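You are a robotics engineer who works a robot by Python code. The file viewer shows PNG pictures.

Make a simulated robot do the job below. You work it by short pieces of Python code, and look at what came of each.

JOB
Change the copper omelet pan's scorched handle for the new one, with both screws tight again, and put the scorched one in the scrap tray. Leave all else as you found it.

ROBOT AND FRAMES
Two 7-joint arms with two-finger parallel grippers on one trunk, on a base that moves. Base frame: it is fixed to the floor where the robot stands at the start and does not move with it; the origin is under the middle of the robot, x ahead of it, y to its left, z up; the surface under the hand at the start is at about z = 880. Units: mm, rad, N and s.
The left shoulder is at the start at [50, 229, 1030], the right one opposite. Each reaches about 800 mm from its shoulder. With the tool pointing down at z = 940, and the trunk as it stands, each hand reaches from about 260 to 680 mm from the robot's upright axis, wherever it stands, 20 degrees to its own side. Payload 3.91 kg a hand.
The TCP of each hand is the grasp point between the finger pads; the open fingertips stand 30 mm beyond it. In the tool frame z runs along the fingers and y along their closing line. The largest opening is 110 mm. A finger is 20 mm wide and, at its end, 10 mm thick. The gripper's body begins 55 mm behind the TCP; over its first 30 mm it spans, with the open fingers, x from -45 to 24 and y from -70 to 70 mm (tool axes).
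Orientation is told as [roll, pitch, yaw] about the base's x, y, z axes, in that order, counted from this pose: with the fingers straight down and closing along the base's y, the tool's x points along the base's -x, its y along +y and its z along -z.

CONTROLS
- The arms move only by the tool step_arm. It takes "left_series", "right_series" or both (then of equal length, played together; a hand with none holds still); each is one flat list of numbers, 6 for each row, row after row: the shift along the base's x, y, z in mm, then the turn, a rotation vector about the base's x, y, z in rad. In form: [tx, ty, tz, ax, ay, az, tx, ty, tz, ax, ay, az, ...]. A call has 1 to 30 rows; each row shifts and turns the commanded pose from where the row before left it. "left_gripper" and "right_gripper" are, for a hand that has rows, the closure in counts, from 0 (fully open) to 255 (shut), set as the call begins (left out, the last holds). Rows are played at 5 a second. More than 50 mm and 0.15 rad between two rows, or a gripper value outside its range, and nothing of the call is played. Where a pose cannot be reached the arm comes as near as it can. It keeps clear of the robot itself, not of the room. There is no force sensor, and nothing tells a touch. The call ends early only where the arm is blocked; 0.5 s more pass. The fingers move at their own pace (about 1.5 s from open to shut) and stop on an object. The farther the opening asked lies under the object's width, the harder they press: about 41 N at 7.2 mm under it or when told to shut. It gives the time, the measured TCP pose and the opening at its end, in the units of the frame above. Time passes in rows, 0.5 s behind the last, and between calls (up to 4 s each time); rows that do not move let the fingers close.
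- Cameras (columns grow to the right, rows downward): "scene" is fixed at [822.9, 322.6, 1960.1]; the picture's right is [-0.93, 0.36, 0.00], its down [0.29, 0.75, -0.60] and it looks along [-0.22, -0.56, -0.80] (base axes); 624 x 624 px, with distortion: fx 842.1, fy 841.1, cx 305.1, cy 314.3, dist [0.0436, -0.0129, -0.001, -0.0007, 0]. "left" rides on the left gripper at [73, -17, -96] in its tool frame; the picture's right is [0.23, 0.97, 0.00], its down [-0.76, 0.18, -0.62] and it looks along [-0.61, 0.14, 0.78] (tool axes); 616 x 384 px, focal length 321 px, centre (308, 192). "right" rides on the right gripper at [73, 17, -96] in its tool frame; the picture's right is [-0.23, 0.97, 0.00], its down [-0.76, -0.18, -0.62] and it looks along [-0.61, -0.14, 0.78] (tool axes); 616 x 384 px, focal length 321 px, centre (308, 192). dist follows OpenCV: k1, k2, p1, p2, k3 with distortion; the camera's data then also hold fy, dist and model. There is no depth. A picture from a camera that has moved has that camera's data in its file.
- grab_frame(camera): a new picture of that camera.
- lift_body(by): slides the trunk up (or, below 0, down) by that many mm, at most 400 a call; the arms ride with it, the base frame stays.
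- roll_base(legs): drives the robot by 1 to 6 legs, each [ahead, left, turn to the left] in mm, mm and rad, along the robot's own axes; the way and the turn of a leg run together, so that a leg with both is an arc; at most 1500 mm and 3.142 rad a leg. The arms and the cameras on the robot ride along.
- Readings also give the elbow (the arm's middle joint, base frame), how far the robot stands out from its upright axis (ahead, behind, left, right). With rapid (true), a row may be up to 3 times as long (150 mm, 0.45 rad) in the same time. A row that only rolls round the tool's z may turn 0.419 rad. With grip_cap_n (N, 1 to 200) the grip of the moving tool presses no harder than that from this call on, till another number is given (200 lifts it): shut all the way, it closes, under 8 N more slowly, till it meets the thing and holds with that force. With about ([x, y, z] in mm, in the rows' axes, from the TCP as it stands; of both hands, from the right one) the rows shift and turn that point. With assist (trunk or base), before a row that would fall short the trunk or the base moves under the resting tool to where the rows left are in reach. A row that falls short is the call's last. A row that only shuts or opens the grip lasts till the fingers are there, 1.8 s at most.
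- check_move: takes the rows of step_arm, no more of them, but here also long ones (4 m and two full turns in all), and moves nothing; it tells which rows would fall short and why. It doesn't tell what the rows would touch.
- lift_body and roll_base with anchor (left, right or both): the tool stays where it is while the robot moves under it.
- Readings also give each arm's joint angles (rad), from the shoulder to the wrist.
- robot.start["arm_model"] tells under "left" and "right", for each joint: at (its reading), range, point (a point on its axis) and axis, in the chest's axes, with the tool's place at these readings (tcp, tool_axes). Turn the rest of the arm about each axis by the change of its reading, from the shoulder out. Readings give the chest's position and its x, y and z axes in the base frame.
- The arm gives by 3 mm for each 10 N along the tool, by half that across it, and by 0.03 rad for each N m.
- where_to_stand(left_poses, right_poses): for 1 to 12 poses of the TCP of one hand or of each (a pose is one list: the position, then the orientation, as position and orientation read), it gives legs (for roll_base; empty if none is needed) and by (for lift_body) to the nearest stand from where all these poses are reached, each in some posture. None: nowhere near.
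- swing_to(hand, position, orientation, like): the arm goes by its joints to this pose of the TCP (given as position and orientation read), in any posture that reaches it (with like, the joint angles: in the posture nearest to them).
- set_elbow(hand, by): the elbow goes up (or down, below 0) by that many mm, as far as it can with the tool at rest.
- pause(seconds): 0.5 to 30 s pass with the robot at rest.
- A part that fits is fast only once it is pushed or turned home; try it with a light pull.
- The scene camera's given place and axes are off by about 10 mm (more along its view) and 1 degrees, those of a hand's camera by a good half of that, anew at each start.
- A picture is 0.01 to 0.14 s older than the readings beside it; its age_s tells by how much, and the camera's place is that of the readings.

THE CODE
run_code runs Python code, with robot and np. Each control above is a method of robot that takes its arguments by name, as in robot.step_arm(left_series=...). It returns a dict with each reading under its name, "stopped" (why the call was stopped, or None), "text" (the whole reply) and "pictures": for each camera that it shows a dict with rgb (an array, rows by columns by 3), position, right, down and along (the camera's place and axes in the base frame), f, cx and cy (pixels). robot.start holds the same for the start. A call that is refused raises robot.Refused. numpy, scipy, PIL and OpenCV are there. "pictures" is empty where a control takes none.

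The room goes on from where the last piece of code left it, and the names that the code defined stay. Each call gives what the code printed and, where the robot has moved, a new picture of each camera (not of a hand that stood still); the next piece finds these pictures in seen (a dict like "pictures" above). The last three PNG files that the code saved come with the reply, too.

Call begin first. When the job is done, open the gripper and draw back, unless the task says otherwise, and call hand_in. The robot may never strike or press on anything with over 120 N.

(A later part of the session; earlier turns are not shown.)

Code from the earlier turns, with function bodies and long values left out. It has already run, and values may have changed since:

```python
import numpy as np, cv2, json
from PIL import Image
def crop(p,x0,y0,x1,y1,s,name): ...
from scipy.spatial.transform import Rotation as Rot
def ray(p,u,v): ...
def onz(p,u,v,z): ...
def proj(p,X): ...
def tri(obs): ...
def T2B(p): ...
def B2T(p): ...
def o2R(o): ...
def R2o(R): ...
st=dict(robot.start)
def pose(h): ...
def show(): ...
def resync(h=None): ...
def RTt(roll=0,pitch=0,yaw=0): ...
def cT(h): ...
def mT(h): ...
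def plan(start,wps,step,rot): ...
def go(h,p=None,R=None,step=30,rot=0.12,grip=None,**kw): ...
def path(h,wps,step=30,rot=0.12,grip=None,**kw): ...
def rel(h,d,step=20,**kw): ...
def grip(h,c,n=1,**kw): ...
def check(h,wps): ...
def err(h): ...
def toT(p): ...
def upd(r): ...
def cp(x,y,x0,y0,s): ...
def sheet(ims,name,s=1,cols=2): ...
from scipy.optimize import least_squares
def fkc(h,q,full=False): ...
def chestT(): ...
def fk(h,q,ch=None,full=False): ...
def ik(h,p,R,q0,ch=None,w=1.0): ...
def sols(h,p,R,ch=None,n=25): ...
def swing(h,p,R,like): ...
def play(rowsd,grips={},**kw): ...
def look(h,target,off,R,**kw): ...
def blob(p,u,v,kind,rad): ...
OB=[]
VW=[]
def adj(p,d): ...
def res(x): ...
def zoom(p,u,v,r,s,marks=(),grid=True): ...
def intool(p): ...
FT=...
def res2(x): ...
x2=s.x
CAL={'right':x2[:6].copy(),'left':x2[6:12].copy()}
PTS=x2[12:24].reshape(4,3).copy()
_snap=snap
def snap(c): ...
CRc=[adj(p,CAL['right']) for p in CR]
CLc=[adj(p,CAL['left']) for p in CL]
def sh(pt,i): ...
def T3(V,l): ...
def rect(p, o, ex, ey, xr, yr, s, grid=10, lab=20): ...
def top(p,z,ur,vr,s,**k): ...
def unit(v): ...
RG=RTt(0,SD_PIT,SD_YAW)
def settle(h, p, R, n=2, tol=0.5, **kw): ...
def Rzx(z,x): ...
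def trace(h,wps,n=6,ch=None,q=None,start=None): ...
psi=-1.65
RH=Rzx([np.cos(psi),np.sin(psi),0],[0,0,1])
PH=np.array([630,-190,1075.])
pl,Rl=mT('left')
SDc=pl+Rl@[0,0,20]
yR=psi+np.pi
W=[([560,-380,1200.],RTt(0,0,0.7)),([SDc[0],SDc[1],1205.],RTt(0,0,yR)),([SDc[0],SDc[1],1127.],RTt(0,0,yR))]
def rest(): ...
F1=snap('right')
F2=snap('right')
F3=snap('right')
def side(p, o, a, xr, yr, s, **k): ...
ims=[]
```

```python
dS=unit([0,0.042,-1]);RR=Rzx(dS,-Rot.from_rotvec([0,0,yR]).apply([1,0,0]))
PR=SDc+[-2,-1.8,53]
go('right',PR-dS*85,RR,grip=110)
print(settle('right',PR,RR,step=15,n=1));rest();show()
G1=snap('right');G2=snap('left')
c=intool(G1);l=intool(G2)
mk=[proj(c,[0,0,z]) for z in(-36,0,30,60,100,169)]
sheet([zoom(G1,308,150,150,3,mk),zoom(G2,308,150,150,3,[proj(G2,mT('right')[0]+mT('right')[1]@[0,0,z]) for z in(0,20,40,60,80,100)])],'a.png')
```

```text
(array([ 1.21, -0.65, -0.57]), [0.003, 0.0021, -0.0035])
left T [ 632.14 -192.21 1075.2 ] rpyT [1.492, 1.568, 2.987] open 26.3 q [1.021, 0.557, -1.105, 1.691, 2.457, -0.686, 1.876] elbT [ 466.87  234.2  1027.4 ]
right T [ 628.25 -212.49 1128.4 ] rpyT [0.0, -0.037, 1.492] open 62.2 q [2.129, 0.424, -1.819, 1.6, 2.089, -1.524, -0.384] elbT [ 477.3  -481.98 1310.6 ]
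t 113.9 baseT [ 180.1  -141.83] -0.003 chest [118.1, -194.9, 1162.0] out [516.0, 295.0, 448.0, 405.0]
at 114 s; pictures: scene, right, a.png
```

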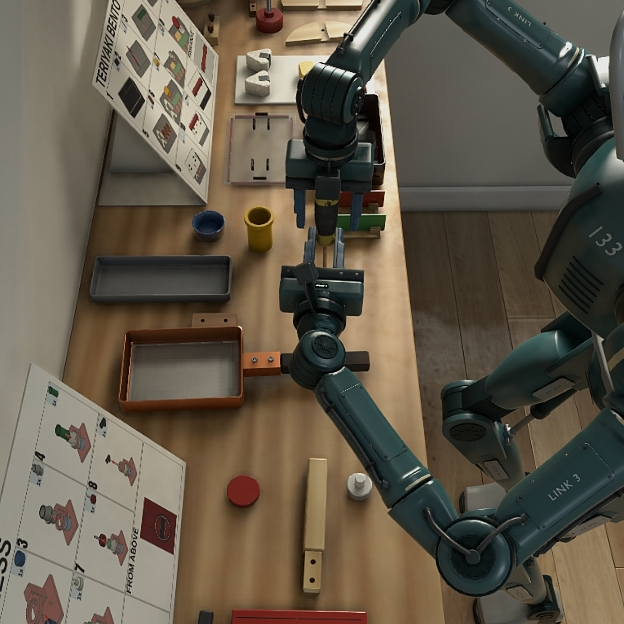

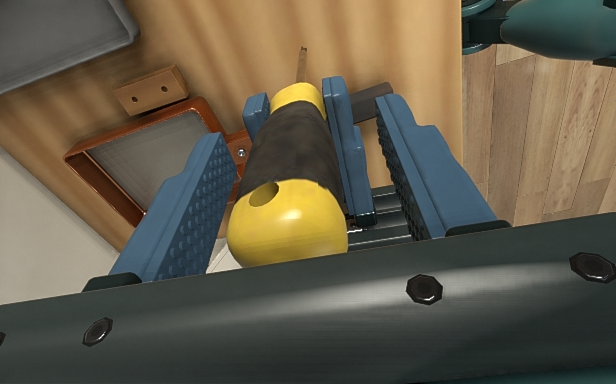

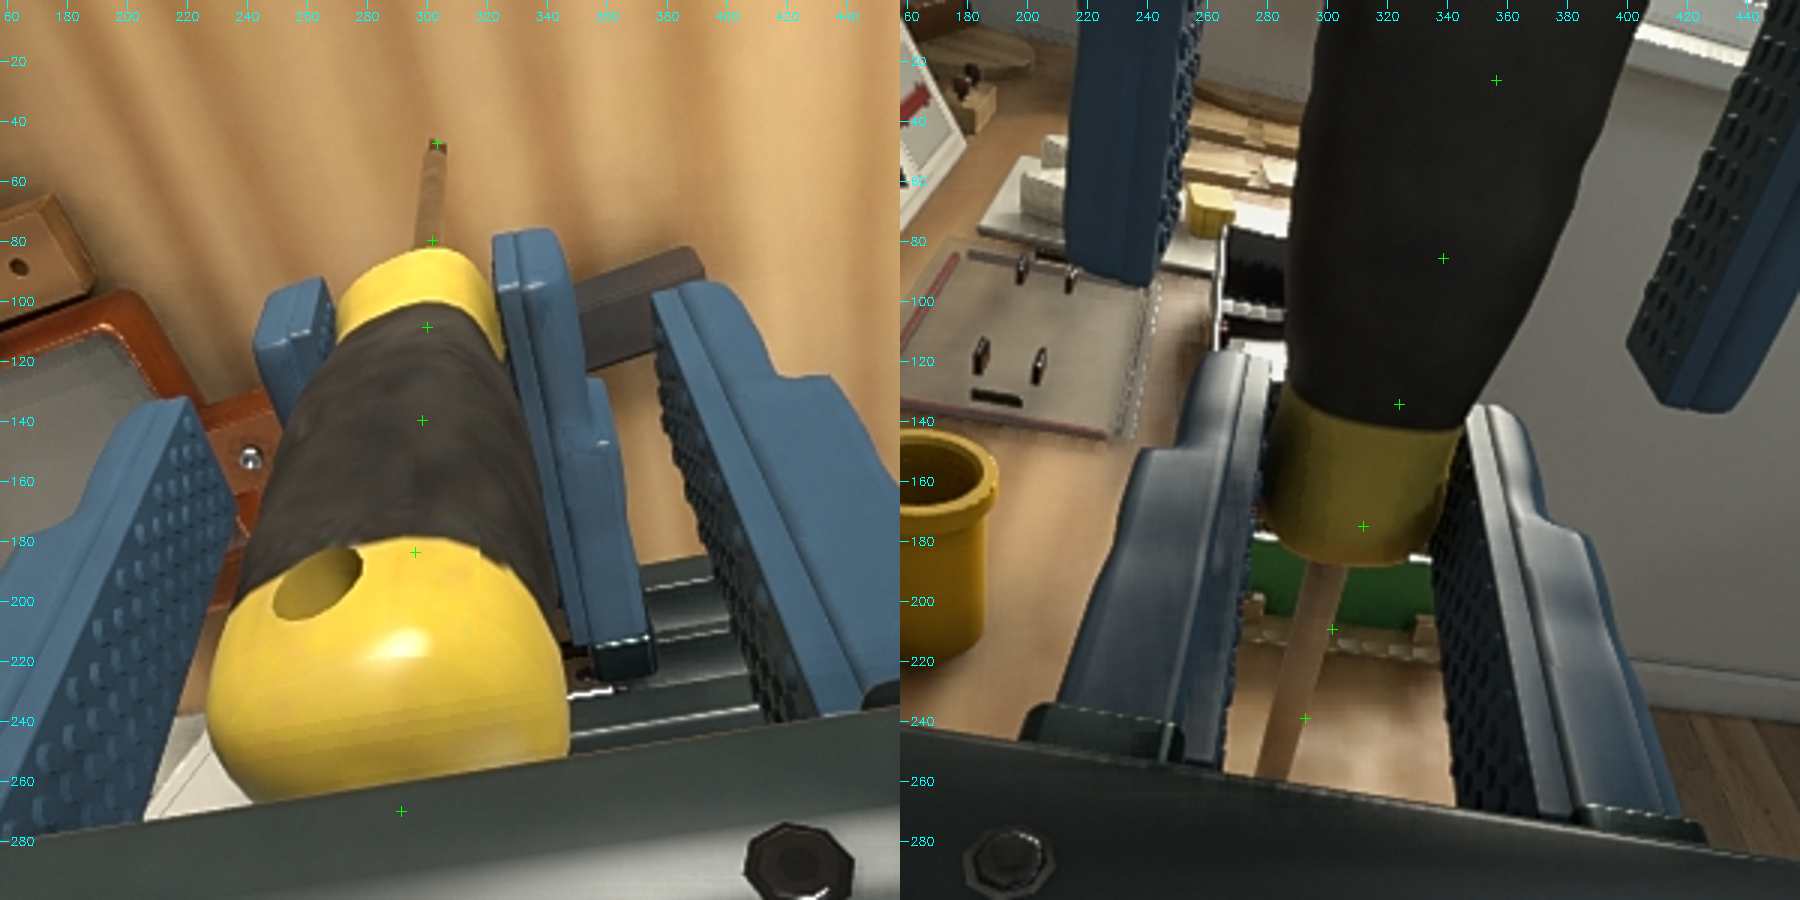

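```python
rel('right',[1.8,0,0]);grip('right',255,n=7);show();G3=snap('right')
grip('left',100,n=5);G4=snap('right')
pl,Rl=cT('left');go('left',pl-Rl[:,2]*80,step=15);rest();show();G5=snap('right');G6=snap('left')
c=intool(G5);mk=[proj(c,[0,0,z]) for z in(-36,0,30,60,100,169)]
sheet([zoom(g,308,150,150,3,mk) for g in(G3,G5)],'a.png')
```

```text
left T [ 632.01 -192.15 1075.2 ] rpyT [1.478, 1.568, 2.971] open 26.3 q [1.021, 0.557, -1.105, 1.691, 2.457, -0.686, 1.876] elbT [ 466.87  234.2  1027.4 ]
right T [ 629.85 -214.46 1127.6 ] rpyT [0.002, -0.038, 1.495] open 32.8 q [2.128, 0.424, -1.819, 1.593, 2.087, -1.525, -0.391] elbT [ 475.93 -479.18 1311.4 ]
t 116.6 baseT [ 180.1  -141.83] -0.003 chest [118.1, -194.9, 1162.0] out [516.0, 295.0, 448.0, 405.0]
left T [ 638.94 -111.72 1074.4 ] rpyT [1.479, 1.568, 2.973] open 66.4 q [0.92, 0.709, -0.946, 1.705, 2.501, -0.873, 1.843] elbT [ 432.6   275.13 1023.4 ]
right T [ 629.88 -213.69 1128.  ] rpyT [0.001, -0.04, 1.494] open 32.8 q [2.128, 0.422, -1.817, 1.592, 2.089, -1.527, -0.391] elbT [ 477.83 -480.82 1312.7 ]
t 120.6 baseT [ 180.1  -141.83] -0.003 chest [118.1, -194.9, 1162.1] out [522.0, 295.0, 492.0, 404.0]
at 121 s; pictures: scene, right, left, a.png
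```

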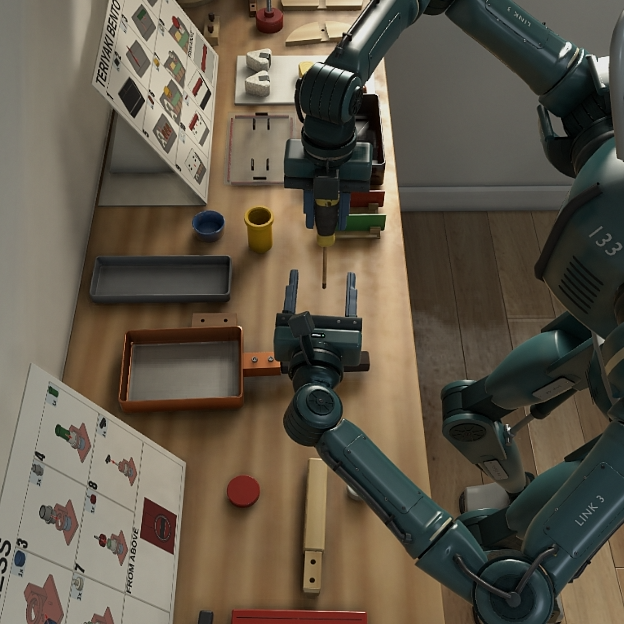

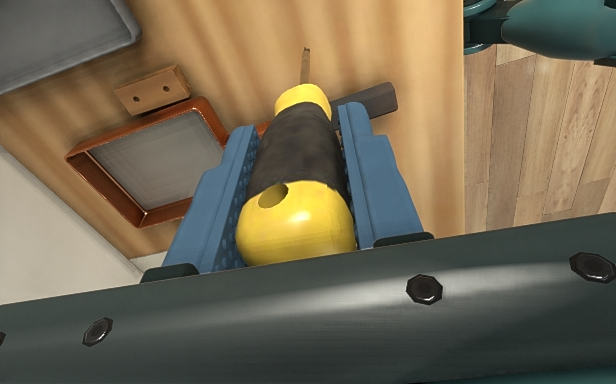

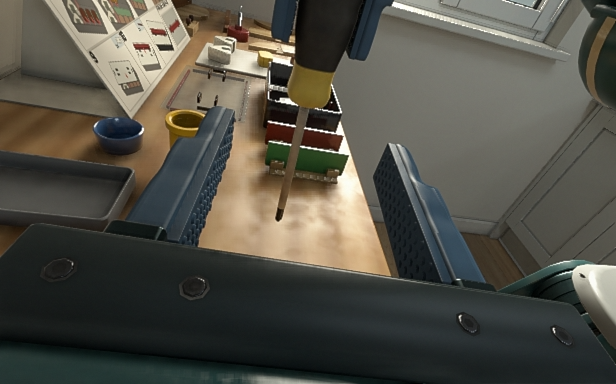

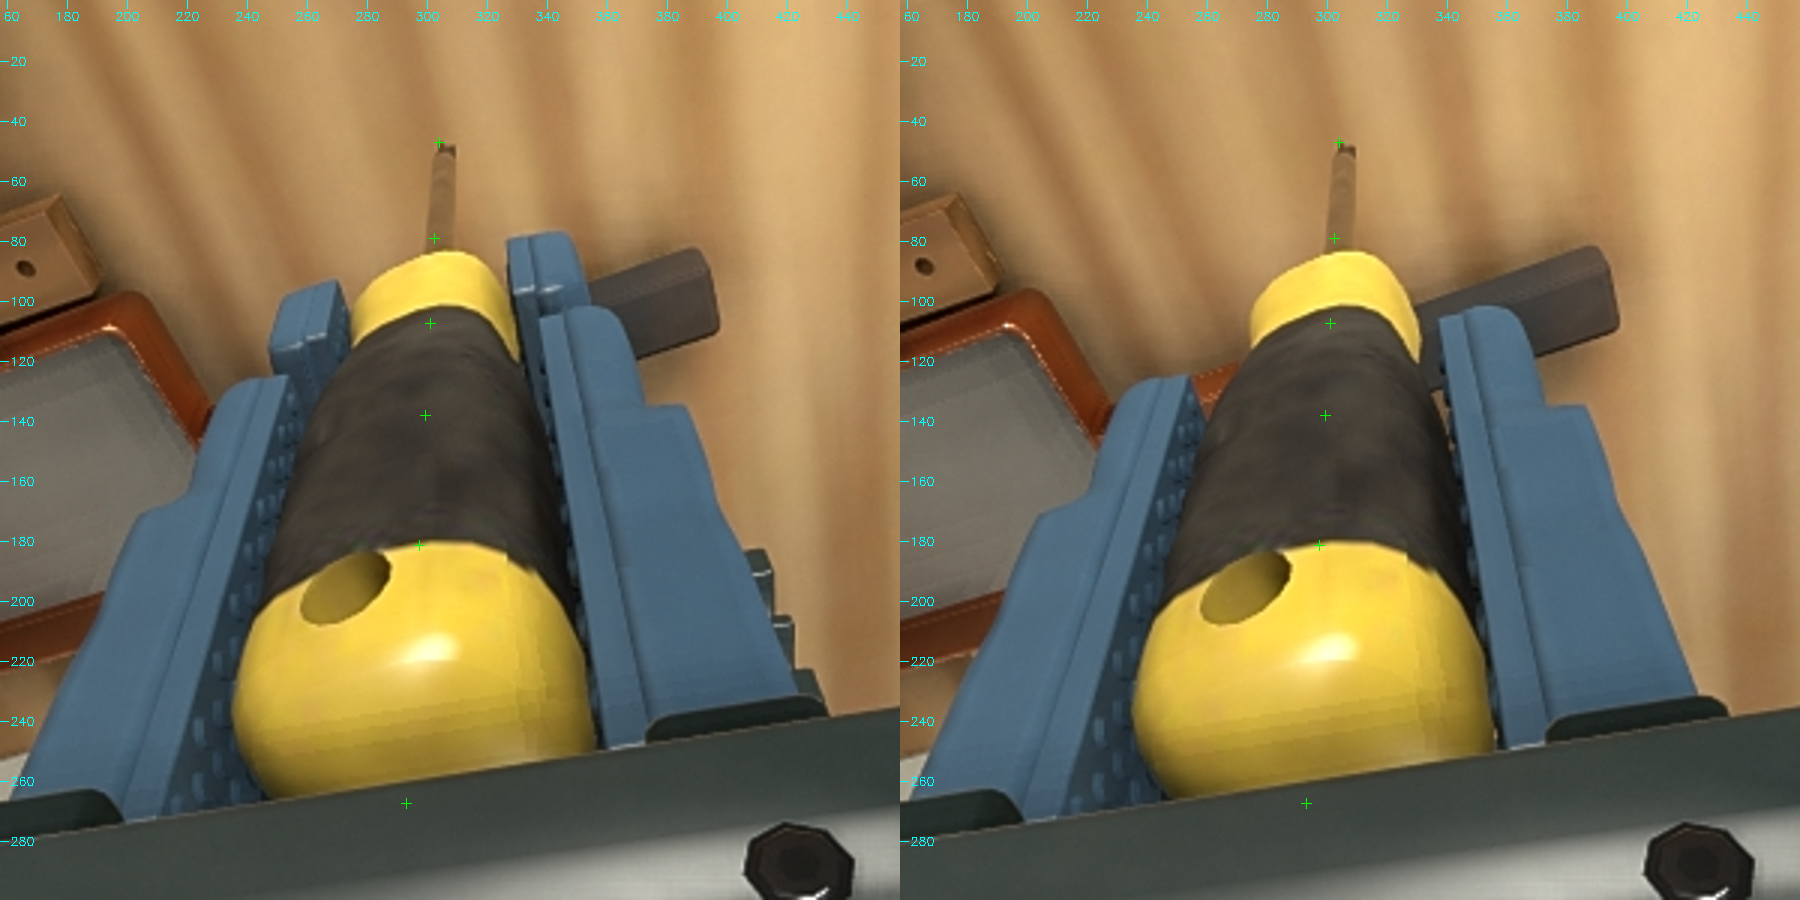

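```python
go('right',[632,-150,1180],RTt(0,0,yR))
go('left',[639,-112,1020],None,step=15)
K=[]
for y in (1.5,3.07,1.5,-0.07,-1.5):
    go('right',[632,-150,1180],RTt(0,0,y),rot=0.14);rest();p=snap('left');p['other']=mT('right');K.append(p);print(err('right'),st['right_joint angles'])
ims=[]
for p in K:
    t,R=p['other'];im,n=side(p,t,R[:,2],(60,185),(-10,10),12,grid=5,lab=10);ims.append(im);print(R.T@n)
sheet(ims,'a.png',cols=1)
```

```text
(array([-0.1 ,  0.88, -1.  ]), [0.001, -0.0001, 0.001]) [2.173, 0.188, -1.759, 1.339, 2.159, -1.651, -0.386]
(array([-0.05, -0.38, -1.1 ]), [-0.0029, 0.0012, -0.002]) [2.03, 0.197, -1.55, 1.333, 1.99, -1.78, -1.885]
(array([ 0.14, -0.31, -0.8 ]), [0.0003, 0.004, -0.003]) [2.176, 0.185, -1.763, 1.33, 2.162, -1.653, -0.389]
(array([-0.04,  0.16, -0.8 ]), [0.0002, 0.003, -0.003]) [2.344, 0.129, -2.018, 1.326, 2.389, -1.518, 1.065]
(array([-0.14, -1.27, -1.1 ]), [0.0038, 0.0033, 0.001]) [2.368, 0.122, -2.056, 1.328, 2.424, -1.496, 2.468]
[-0.19  0.98  0.  ]
[-0.98 -0.19  0.  ]
[-0.19  0.98  0.  ]
[ 0.98  0.19 -0.  ]
[ 0.33 -0.94  0.  ]
at 137 s; pictures: scene, right, left, a.png
```

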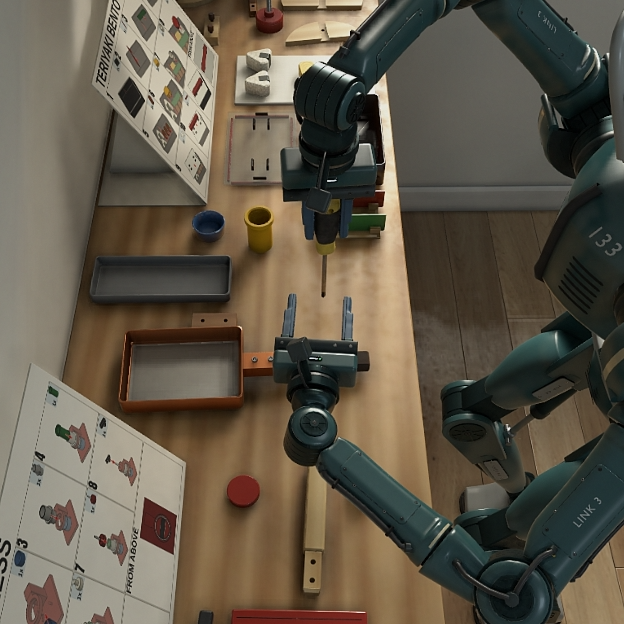

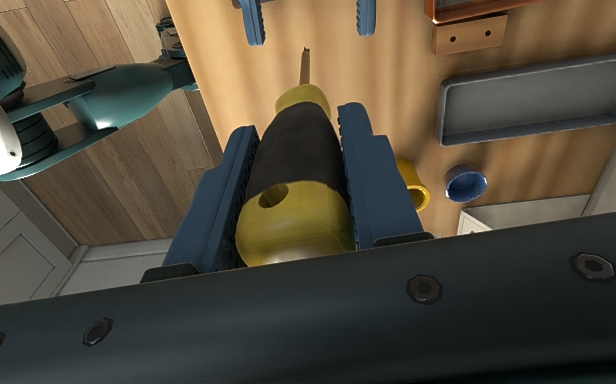

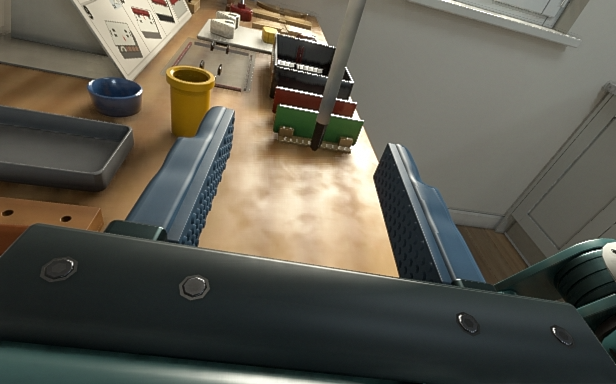

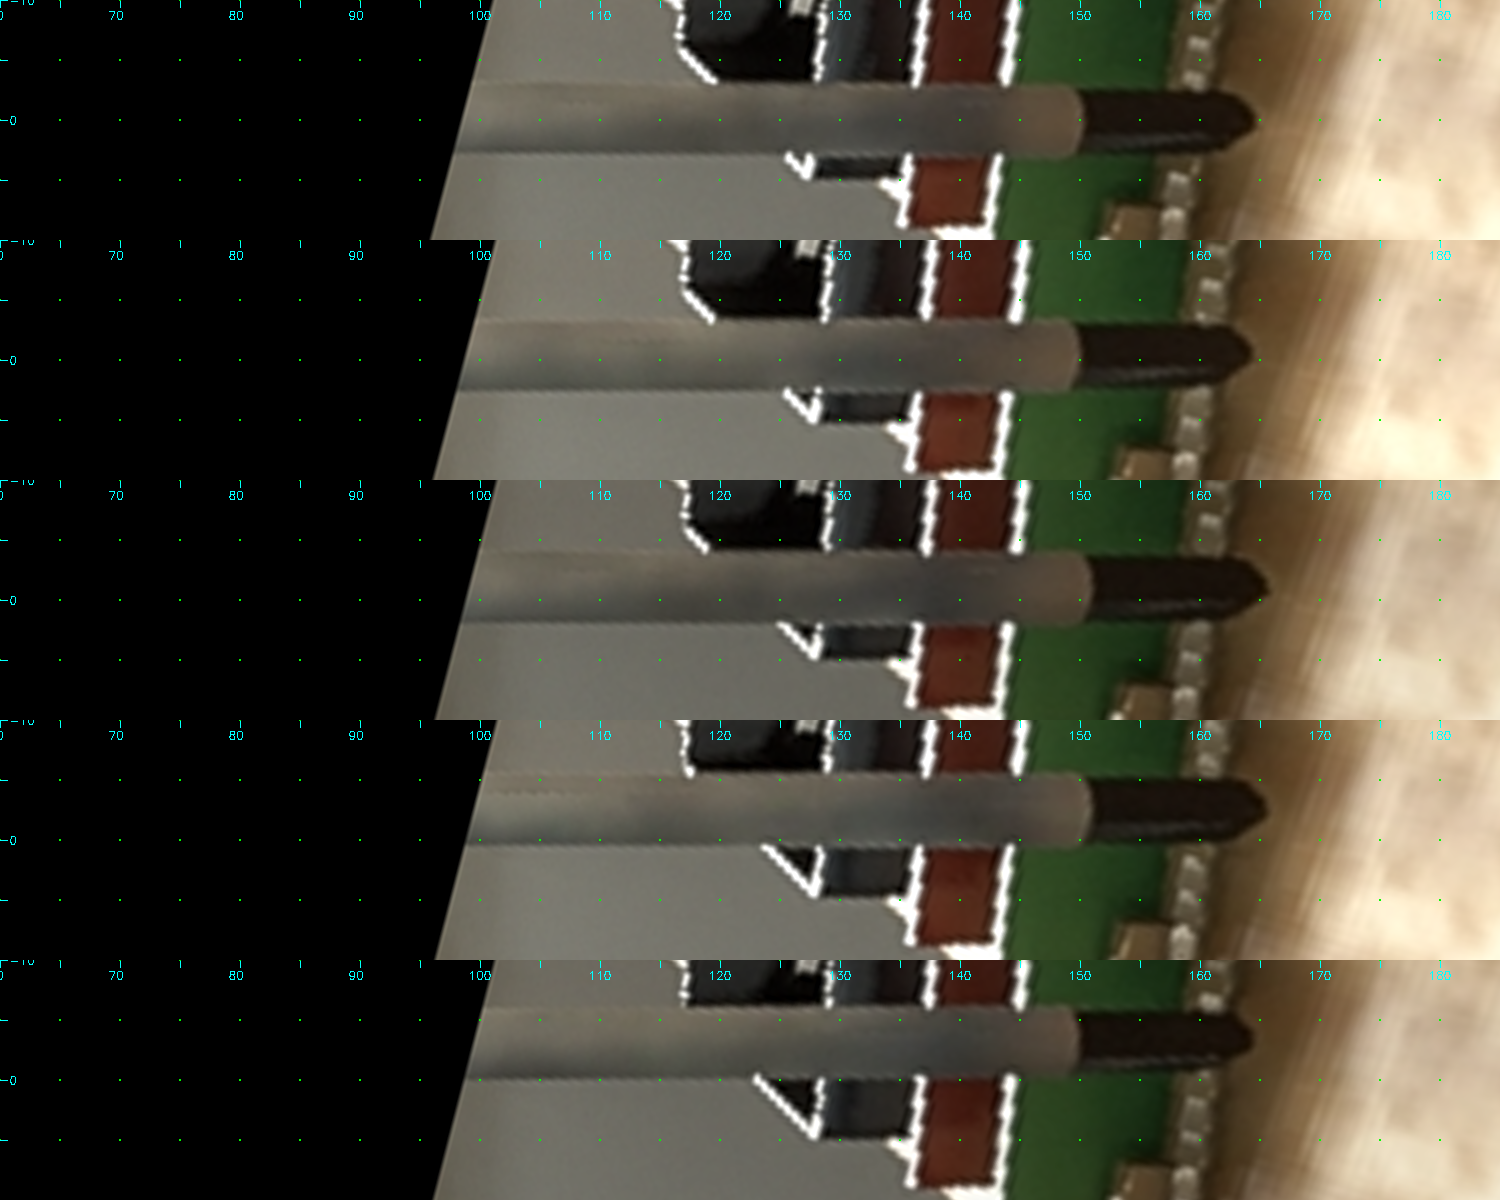

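```python
TIP=np.array([-1.2,1.15,165.])
print(proj(intool(G5),TIP))
go('right',[632,-280,1180],RTt(0,0,0.5),rot=0.14)
print('rim corners')
for nm,lr,ll in [('near-right',[(0,(417,231)),(1,(1313,158)),(2,(404,651)),(4,(461,1387))],[(0,(370,243)),(1,(1339,255)),(2,(473,836)),(4,(362,1353))]),
 ('near-left',[(1,(1538,275)),(2,(485,887)),(3,(1289,852))],[(0,(599,278)),(1,(1582,115)),(4,(526,1480))]),
 ('sock R',[(0,(485,73)),(1,(1492,87)),(2,(578,729)),(4,(406,1222))],[(0,(487,151)),(1,(1340,98)),(2,(359,723)),(4,(522,1331))]),
 ('sock L',[(0,(557,53)),(1,(1548,122)),(2,(586,784))],[(0,(545,158)),(1,(1398,57)),(2,(362,654)),(4,(556,1367))])]:
    print(nm,tri([(CRc[i],*sh(pt,i)) for i,pt in lr]+[(CLc[i],*sh(pt,i)) for i,pt in ll]))
sheet([top(CRc[5],914,(640,950),(-220,-30),4.5),top(CRc[2],910,(540,850),(-220,-30),4.5)],'a.png',cols=1)
```

```text
[305.88  49.76]
rim corners
near-right (array([ 759.11, -168.88,  908.93]), array([1.89, 0.82, 0.97, 0.81, 1.02, 0.78, 1.37, 0.33]))
near-left (array([753.31, -46.2 , 908.46]), array([0.23, 1.11, 2.75, 1.4 , 3.76, 1.66]))
sock R (array([ 697.42, -123.26,  906.27]), array([1.42, 0.42, 0.7 , 2.87, 1.57, 1.57, 0.79, 1.61]))
sock L (array([696.15, -96.01, 906.19]), array([0.88, 1.03, 0.56, 0.28, 1.86, 1.78, 1.55]))
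at 140 s; pictures: scene, right, left, a.png
```

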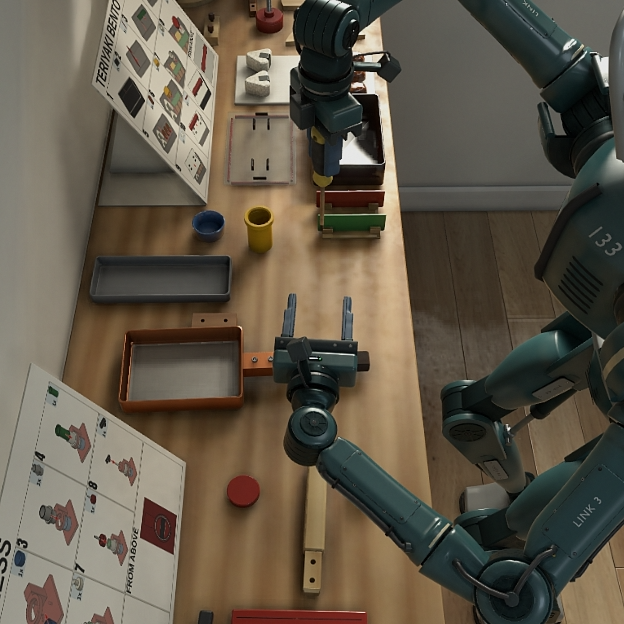

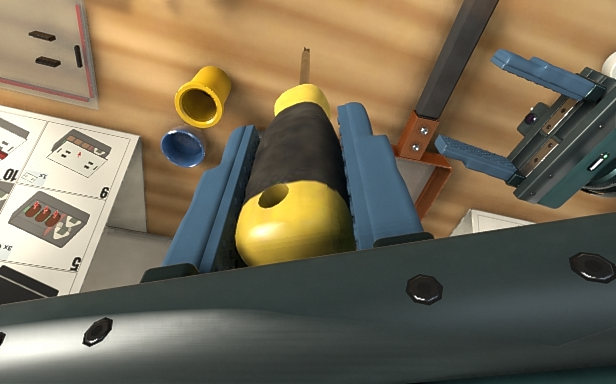

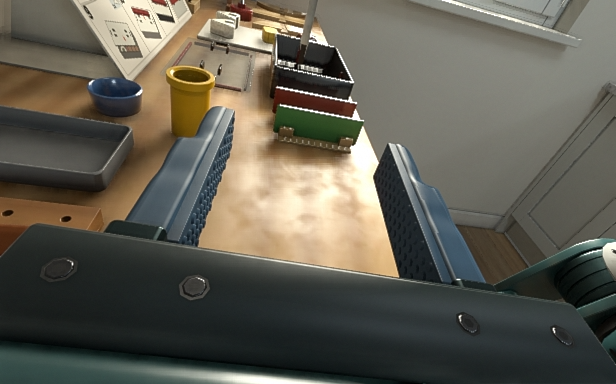

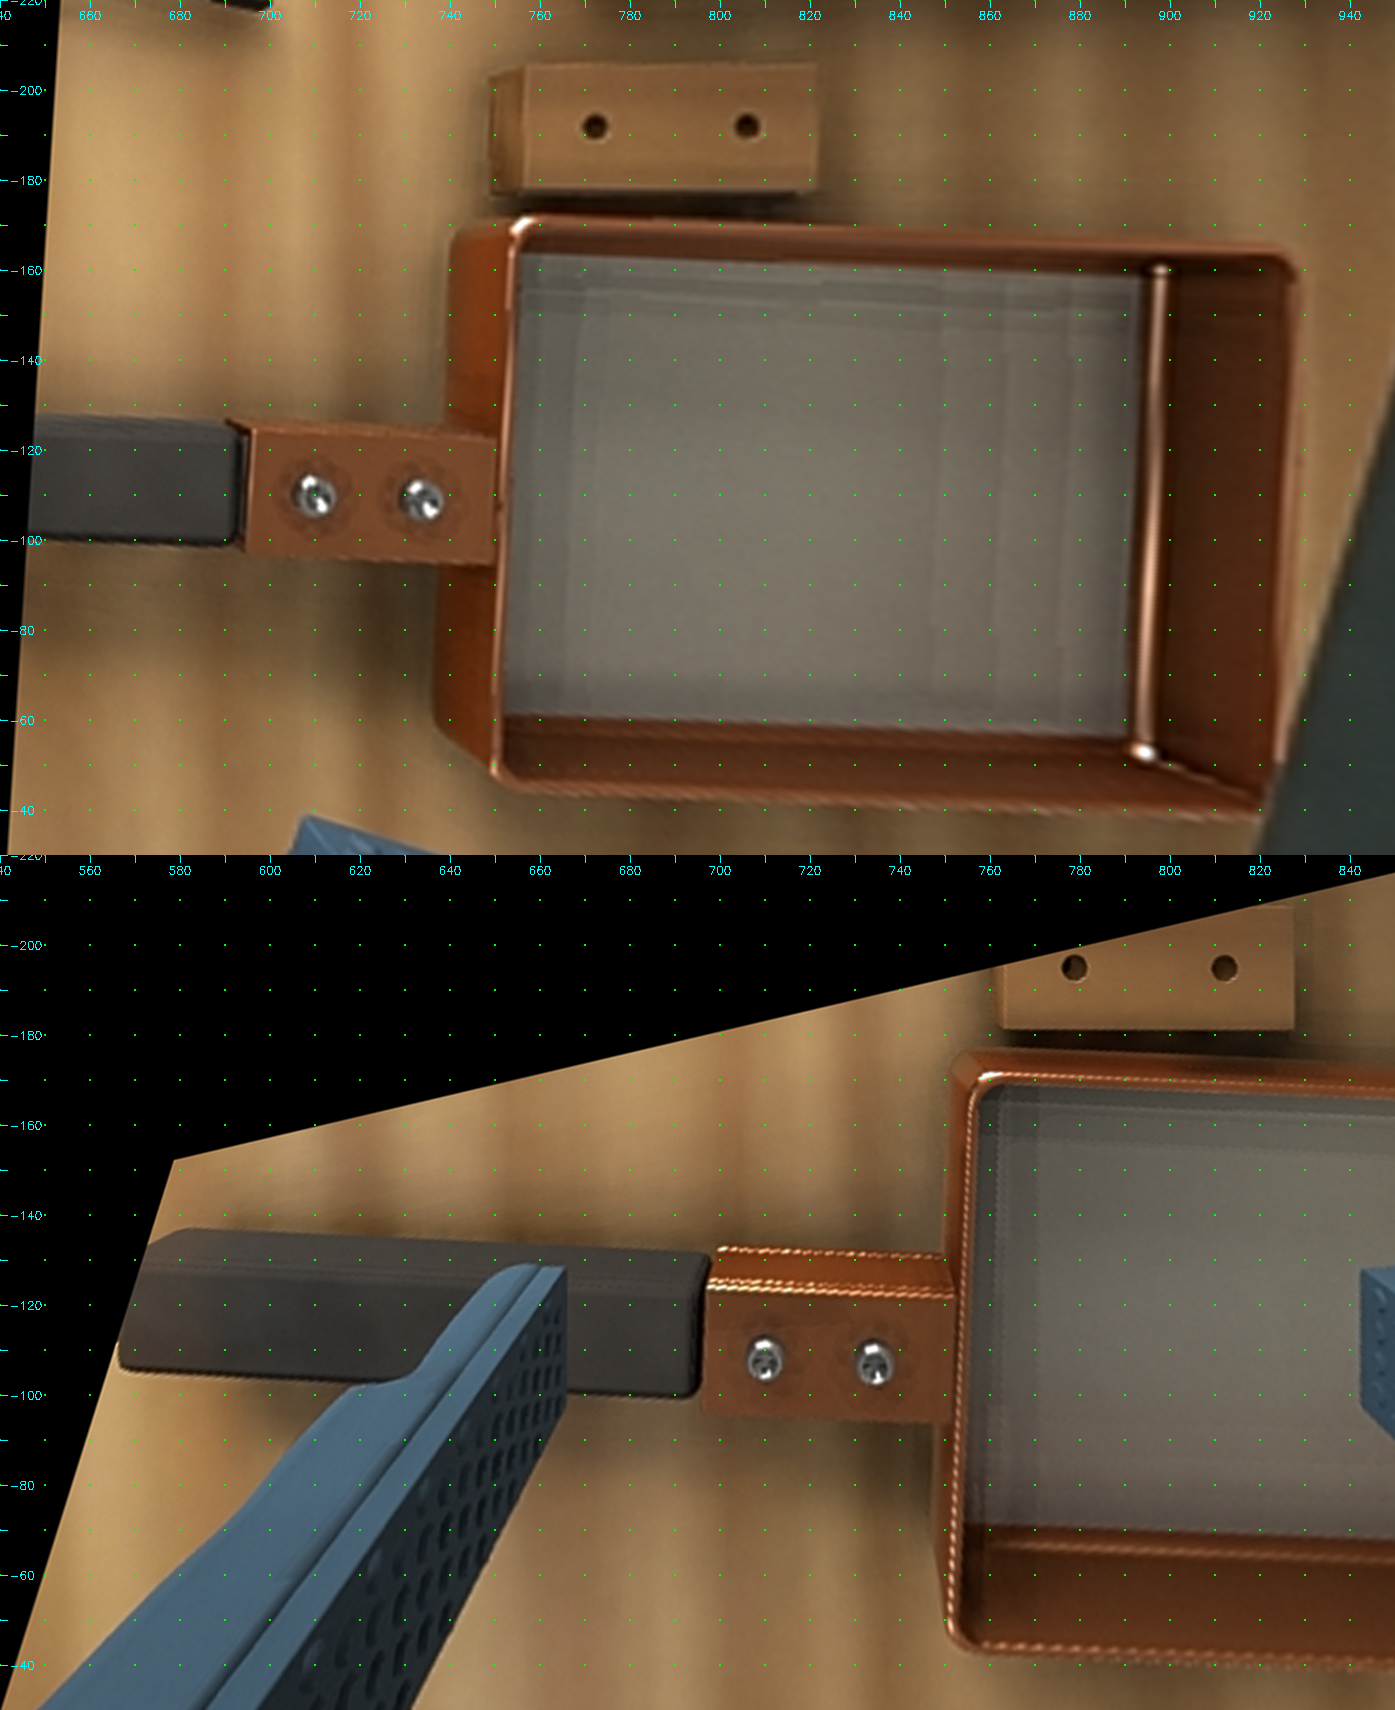

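```python
PYAW=0.042;pu=np.array([np.cos(PYAW),np.sin(PYAW),0]);pv=np.array([-np.sin(PYAW),np.cos(PYAW),0]);ez=np.array([0,0,1.])
S1=np.array([710.5,-108.8,912]);S2=np.array([734.6,-107.8,912])
def Rhold(phi,u=pu): return Rzx(np.sin(phi)*u-np.cos(phi)*ez,np.cos(phi)*u+np.sin(phi)*ez)
phi=0.85;RHo=Rhold(phi)
ft=S1-pu*26;ft[2]=893.5;PHo=ft-30*RHo[:,2];print(PHo,'body corner',PHo+RHo@[-45,0,-55],'cam',PHo+RHo@[72,-19,-95])
W=[([639,-112,1040.],None),(PHo+[0,0,90],RHo),(PHo,RHo)]
W[0]=(W[0][0],cT('left')[1])
trace('left',W,n=10);print(check('left',W))
for p in(S1,S2,PTS[2],PTS[3]):
    trace('right',[(p+[0,0,165],RTt(0,0,0.5))])
```

```text
[ 662.   -110.84  913.3 ] body corner [ 591.05 -113.82  915.79] cam [ 637.37  -92.86 1030.09]
[ 0.85  0.68 -0.94  1.66  2.49 -0.9   1.76] 0.0 elbow [ 425.98  270.16 1004.64]
[ 1.87  0.57 -2.55  2.23  2.84  1.1   2.54] 189.1 elbow [ 489.97  244.67 1223.34]
[ 0.37  0.01 -0.74  1.95  2.81  1.6   0.71] 0.0 elbow [355.19  76.85 877.39]
left hand would fall short: row 2, 3 (row 2: joint 3, 5 at its end (1 is at the shoulder); short by 17.0 mm and 0.768 rad; another posture of the arm reaches the last pose; with assist the robot looks for a place from which the rows are in reach)
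[ 1.92 -0.03 -1.82  0.97  2.   -1.56  0.45] 0.0 elbow [ 521.21 -342.27 1261.63]
[ 1.88 -0.1  -1.83  0.78  2.   -1.6   0.34] 0.0 elbow [ 521.6  -319.33 1250.89]
[ 1.83  0.01 -1.86  0.67  1.95 -1.6   0.13] 0.0 elbow [ 530.22 -354.63 1233.81]
[ 1.74 -0.23 -1.84  0.13  1.9  -1.67 -0.15] 10.2 elbow [ 523.21 -282.24 1205.44]
at 140 s; pictures: scene
```

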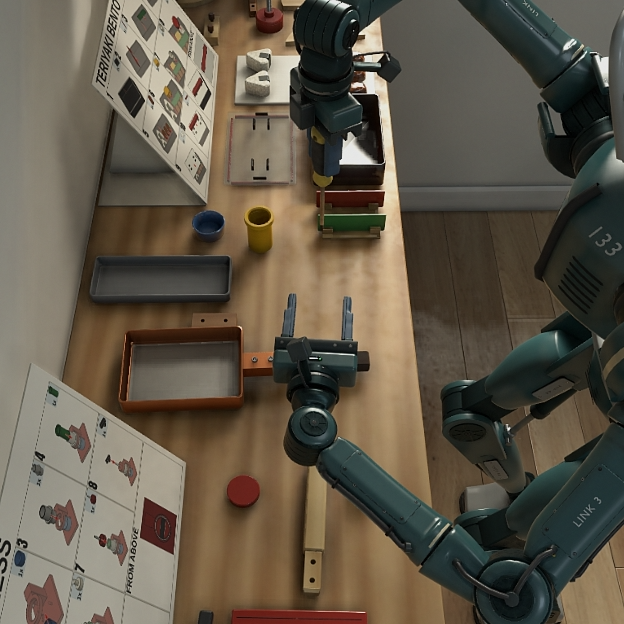

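```python
for dz in (0,90):
    print(dz)
    for m,q in sols('left',PHo+[0,0,dz],RHo,n=30)[:8]: print('  ',round(m,2),q,fk('left',q,None,True)[2][3])
```

```text
0
   0.46 [ 1.33  0.37 -1.73  1.95  0.42 -1.55 -1.4 ] [ 516.55  179.88 1087.35]
   0.42 [ 1.24  0.38 -1.64  1.95  0.37 -1.58 -1.48] [ 508.48  182.62 1063.63]
   0.39 [ 0.41  0.05 -0.78  1.95 -0.3  -1.62 -2.38] [365.28  88.3  881.88]
   0.35 [ 0.94  0.35 -1.33  1.95  0.16 -1.66 -1.76] [472.06 175.85 988.62]
   0.34 [ 0.85  0.33 -1.23  1.95  0.09 -1.67 -1.86] [458.13 168.79 967.42]
   0.32 [ 0.29 -0.08 -0.66  1.95 -0.41 -1.55 -2.55] [333.63  49.89 871.02]
   0.16 [ 1.36  0.36 -1.76  1.95 -2.7   1.54  1.77] [ 518.84  178.63 1095.14]
   0.14 [ 1.99 -0.01 -2.42  1.95 -2.36  1.09  2.39] [ 518.16   70.64 1273.92]
90
   0.49 [ 1.71  0.35 -1.82  2.03  0.76 -1.51 -1.31] [ 524.86  175.76 1197.77]
   0.45 [ 1.65  0.36 -1.75  2.03  0.72 -1.55 -1.36] [ 525.43  179.43 1179.73]
   0.35 [ 1.49  0.38 -1.6   2.03 -2.51  1.65  1.67] [ 523.57  183.85 1136.36]
   0.33 [ 2.14  0.15 -2.23  2.03  0.97 -1.15 -1.  ] [ 496.7   117.01 1316.35]
   0.25 [ 2.22  0.07 -2.32  2.03 -2.14  1.05  2.22] [ 483.69   95.11 1339.14]
   0.13 [ 0.92  0.24 -1.04  2.03  0.17 -1.88 -2.02] [477.89 143.14 983.4 ]
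   0.11 [ 0.71  0.08 -0.84  2.03 -0.08 -1.89 -2.3 ] [440.95  98.56 934.09]
   0.02 [ 0.54 -0.09 -0.68  2.03  2.84  1.85  0.59] [400.97  46.54 905.58]
at 140 s; pictures: none, as the robot has not moved
```

```python
W=[([630,-60,1080.],cT('left')[1]),([620,-40,1080.],RTt(0,0,0)),([620,-60,1060.],RTt(0,0,-1.5)),([630,-80,1040.],RTt(0,0.3,-2.8)),(PHo+[-10,0,70],RHo)]
trace('left',W,n=10);t=check('left',W);print(t)
if 'every row' in t:
    path('left',W,rot=0.14,grip=130);rest();show();print(err('left'))
    H1=snap('left');Image.fromarray(zoom(H1,308,130,130,4,[proj(H1,S1),proj(H1,S2)])).save('a.png')
```

```text
[ 0.87  0.83 -0.86  1.73  2.57 -0.97  1.82] 0.0 elbow [ 406.63  305.05 1027.78]
[ 1.61  0.52 -1.28  1.73  1.66 -1.87  1.24] 0.0 elbow [ 507.98  223.66 1178.68]
[ 1.56  0.46 -1.28  1.73  1.61 -1.86 -0.23] 0.0 elbow [ 515.36  208.59 1164.47]
[ 1.62  0.41 -1.43  1.85  1.36 -1.77 -1.4 ] 0.0 elbow [ 520.91  193.29 1177.56]
[ 1.57  0.37 -1.75  2.05  0.65 -1.59 -1.35] 0.0 elbow [ 525.93  179.58 1156.41]
every row is in reach
left T [ 652.01 -110.1   985.6 ] rpyT [-0.003, 0.851, -3.097] open 54.4 q [1.639, 0.353, -1.806, 2.049, 0.695, -1.555, -1.297] elbT [ 530.69  173.32 1179.2 ]
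right T [ 631.91 -279.95 1178.2 ] rpyT [0.0, 0.002, 0.493] open 32.8 q [2.197, 0.55, -1.784, 1.553, 2.098, -1.71, 0.489] elbT [ 454.   -514.82 1317.1 ]
t 150.1 baseT [ 180.1  -141.83] -0.003 chest [117.0, -195.2, 1160.3] out [504.0, 295.0, 376.0, 442.0]
(array([0.01, 0.74, 2.3 ]), [0.002, -0.0009, 0.0047])
at 150 s; pictures: scene, left, a.png
```

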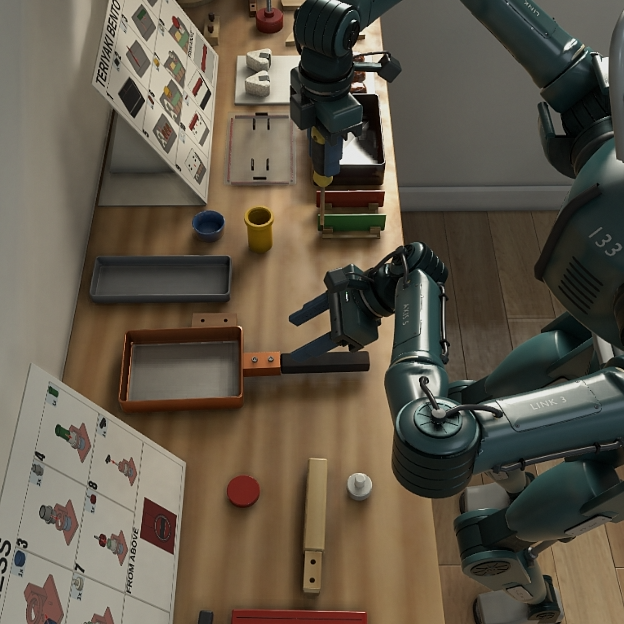

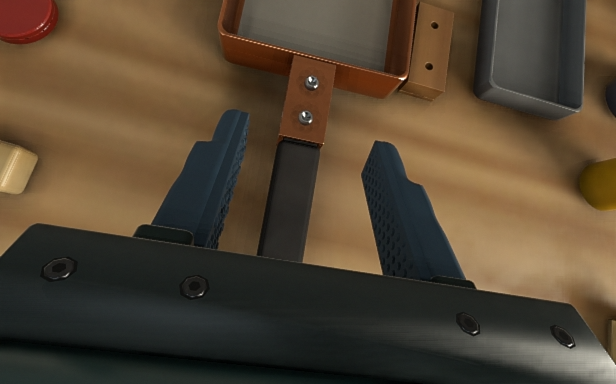

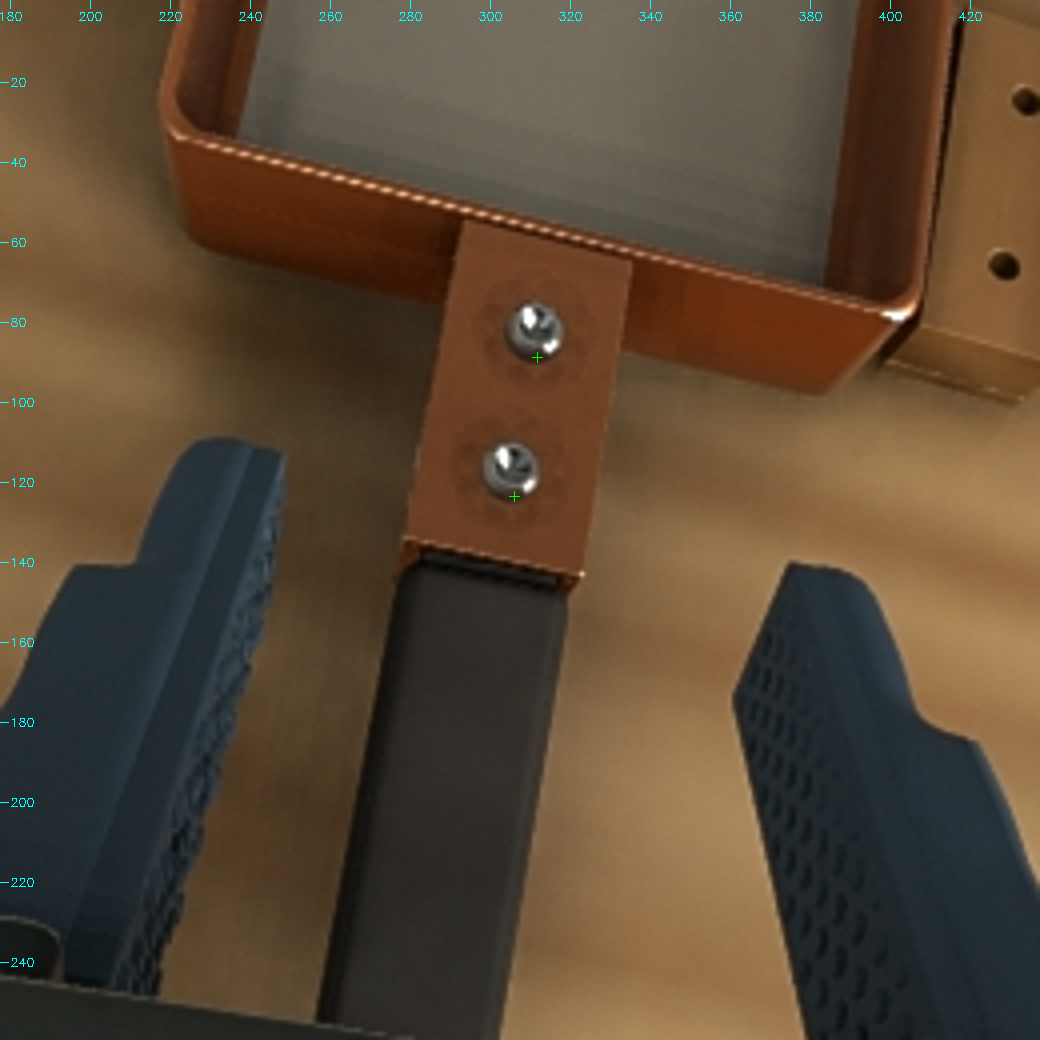

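```python
TV=[_snap('left')]
go('left',PHo+[10,-20,45],Rhold(1.05));rest();TV.append(_snap('left'))
go('left',PHo+[0,0,40],RHo);rest();TV.append(_snap('left'))
for p in TV:
    VW.append(('left',p));c=adj(p,CAL['left'])
    for j in range(4):
        u,v=proj(c,PTS[j]);v-=6
        if not(12<u<600 and 12<v<200): continue
        u,v,r_=blob(p,u,v,'screw' if j<2 else 'hole',11 if j<2 else 8);print(j,u,v,r_,proj(c,PTS[j]));OB.append((len(VW)-1,j,u,v))
def res2(x):
    o=[];w,zt=x[-2:]
    for h,d in(('right',x[:6]),('left',x[6:12])):
        c=intool(adj(FT[h][0],d))
        for (a,b),uv in FT[h][1]: o+=list((proj(c,[a*w,b,zt])-uv)/0.7)
    y=res(x[:-2]);n=2*len(OB);y[n:n+3]*=0.5
    return np.r_[y,o,(w-10)/1,(zt-30)/10]
s=least_squares(res2,np.r_[x2[:24],np.zeros(6*len(VW)),10,30],x_scale='jac');x3=s.x
print(s.cost,x3[-2:],s.fun[-18:-2]*.7)
print(x3[:3],x3[3:6]*1000,x3[6:9],x3[9:12]*1000);print(x3[12:24].reshape(4,3));print(x3[24:-2].reshape(-1,6)*[1,1,1,1e3,1e3,1e3])
sheet(TV,'a.png',1.3)
```

```text
0 305.2636990545956 116.85958033948917 7.075604648248835 [306.25 123.59]
1 311.4945009509477 82.07552186085366 6.851710291137638 [312.04  88.85]
2 428.8132732387549 66.27278502072052 3.4501961593112607 [428.09  72.11]
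3 434.4232898521883 25.305094711703724 3.1945739905157517 [433.52  31.3 ]
0 264.50424543992875 142.5812789605402 8.049500638863217 [265.98 152.99]
1 271.60631110786204 105.94669993854156 7.654790206435207 [272.65 116.2 ]
2 401.1607079631334 94.88723533676571 3.4059179039349536 [400.67 103.33]
3 403.289823269924 56.77002019355583 2.9520491124241586 [402.45  64.97]
0 310.0695985456135 110.17647493989965 8.303190779376267 [307.84 117.64]
1 316.539412050234 69.1095179613567 8.096249217643182 [314.4   76.77]
2 449.9738515930556 52.647448412231014 3.8457123665825383 [446.64  59.44]
81.6670257956148 [ 9.58 25.24] [ 0.45 -0.32 -0.05 -0.47  0.32 -0.58  0.3   0.03 -1.93  0.22 -1.31  0.11 -1.54  0.03 -0.79  0.14]
[4.64 5.01 7.33] [-1.95 -4.39  1.9 ] [-1.42  2.13 -2.04] [-0.19  5.03 -0.94]
[[ 710.55 -108.62  917.06]
 [ 734.68 -107.68  917.05]
 [ 783.37 -193.47  899.86]
 [ 819.47 -193.49  899.85]]
[[ 0.83 -0.1   0.07  0.61  1.86  0.88]
 [-0.19 -0.35 -0.02  0.86 -0.5   0.09]
 [-0.24  0.36 -0.11 -0.69 -0.6  -0.27]
 [-0.96  0.35  0.07 -0.9  -2.42 -0.41]
 [-0.18  0.38  0.18 -0.91 -0.26 -0.25]
 [ 0.29 -0.06 -0.17  0.08  1.08 -0.23]
 [ 0.35 -0.53 -0.05  1.35  1.07 -0.09]
 [ 0.05 -0.71 -0.18  1.91 -0.12  0.33]
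 [ 0.36  0.81  0.16 -2.1   1.05  0.02]
 [ 0.18  0.22  0.35 -0.87 -0.04  0.73]
 [ 0.45 -0.06 -0.27  0.3   1.07 -0.13]
 [ 0.01 -0.03 -0.12  0.02 -0.19 -0.  ]
 [ 0.61 -0.08  0.05  0.21  1.19 -0.02]
 [ 0.77  0.39  0.33 -0.92  1.23 -0.13]
 [-0.45 -0.2   0.    0.28 -1.   -0.12]]
at 153 s; pictures: scene, left, a.png
```

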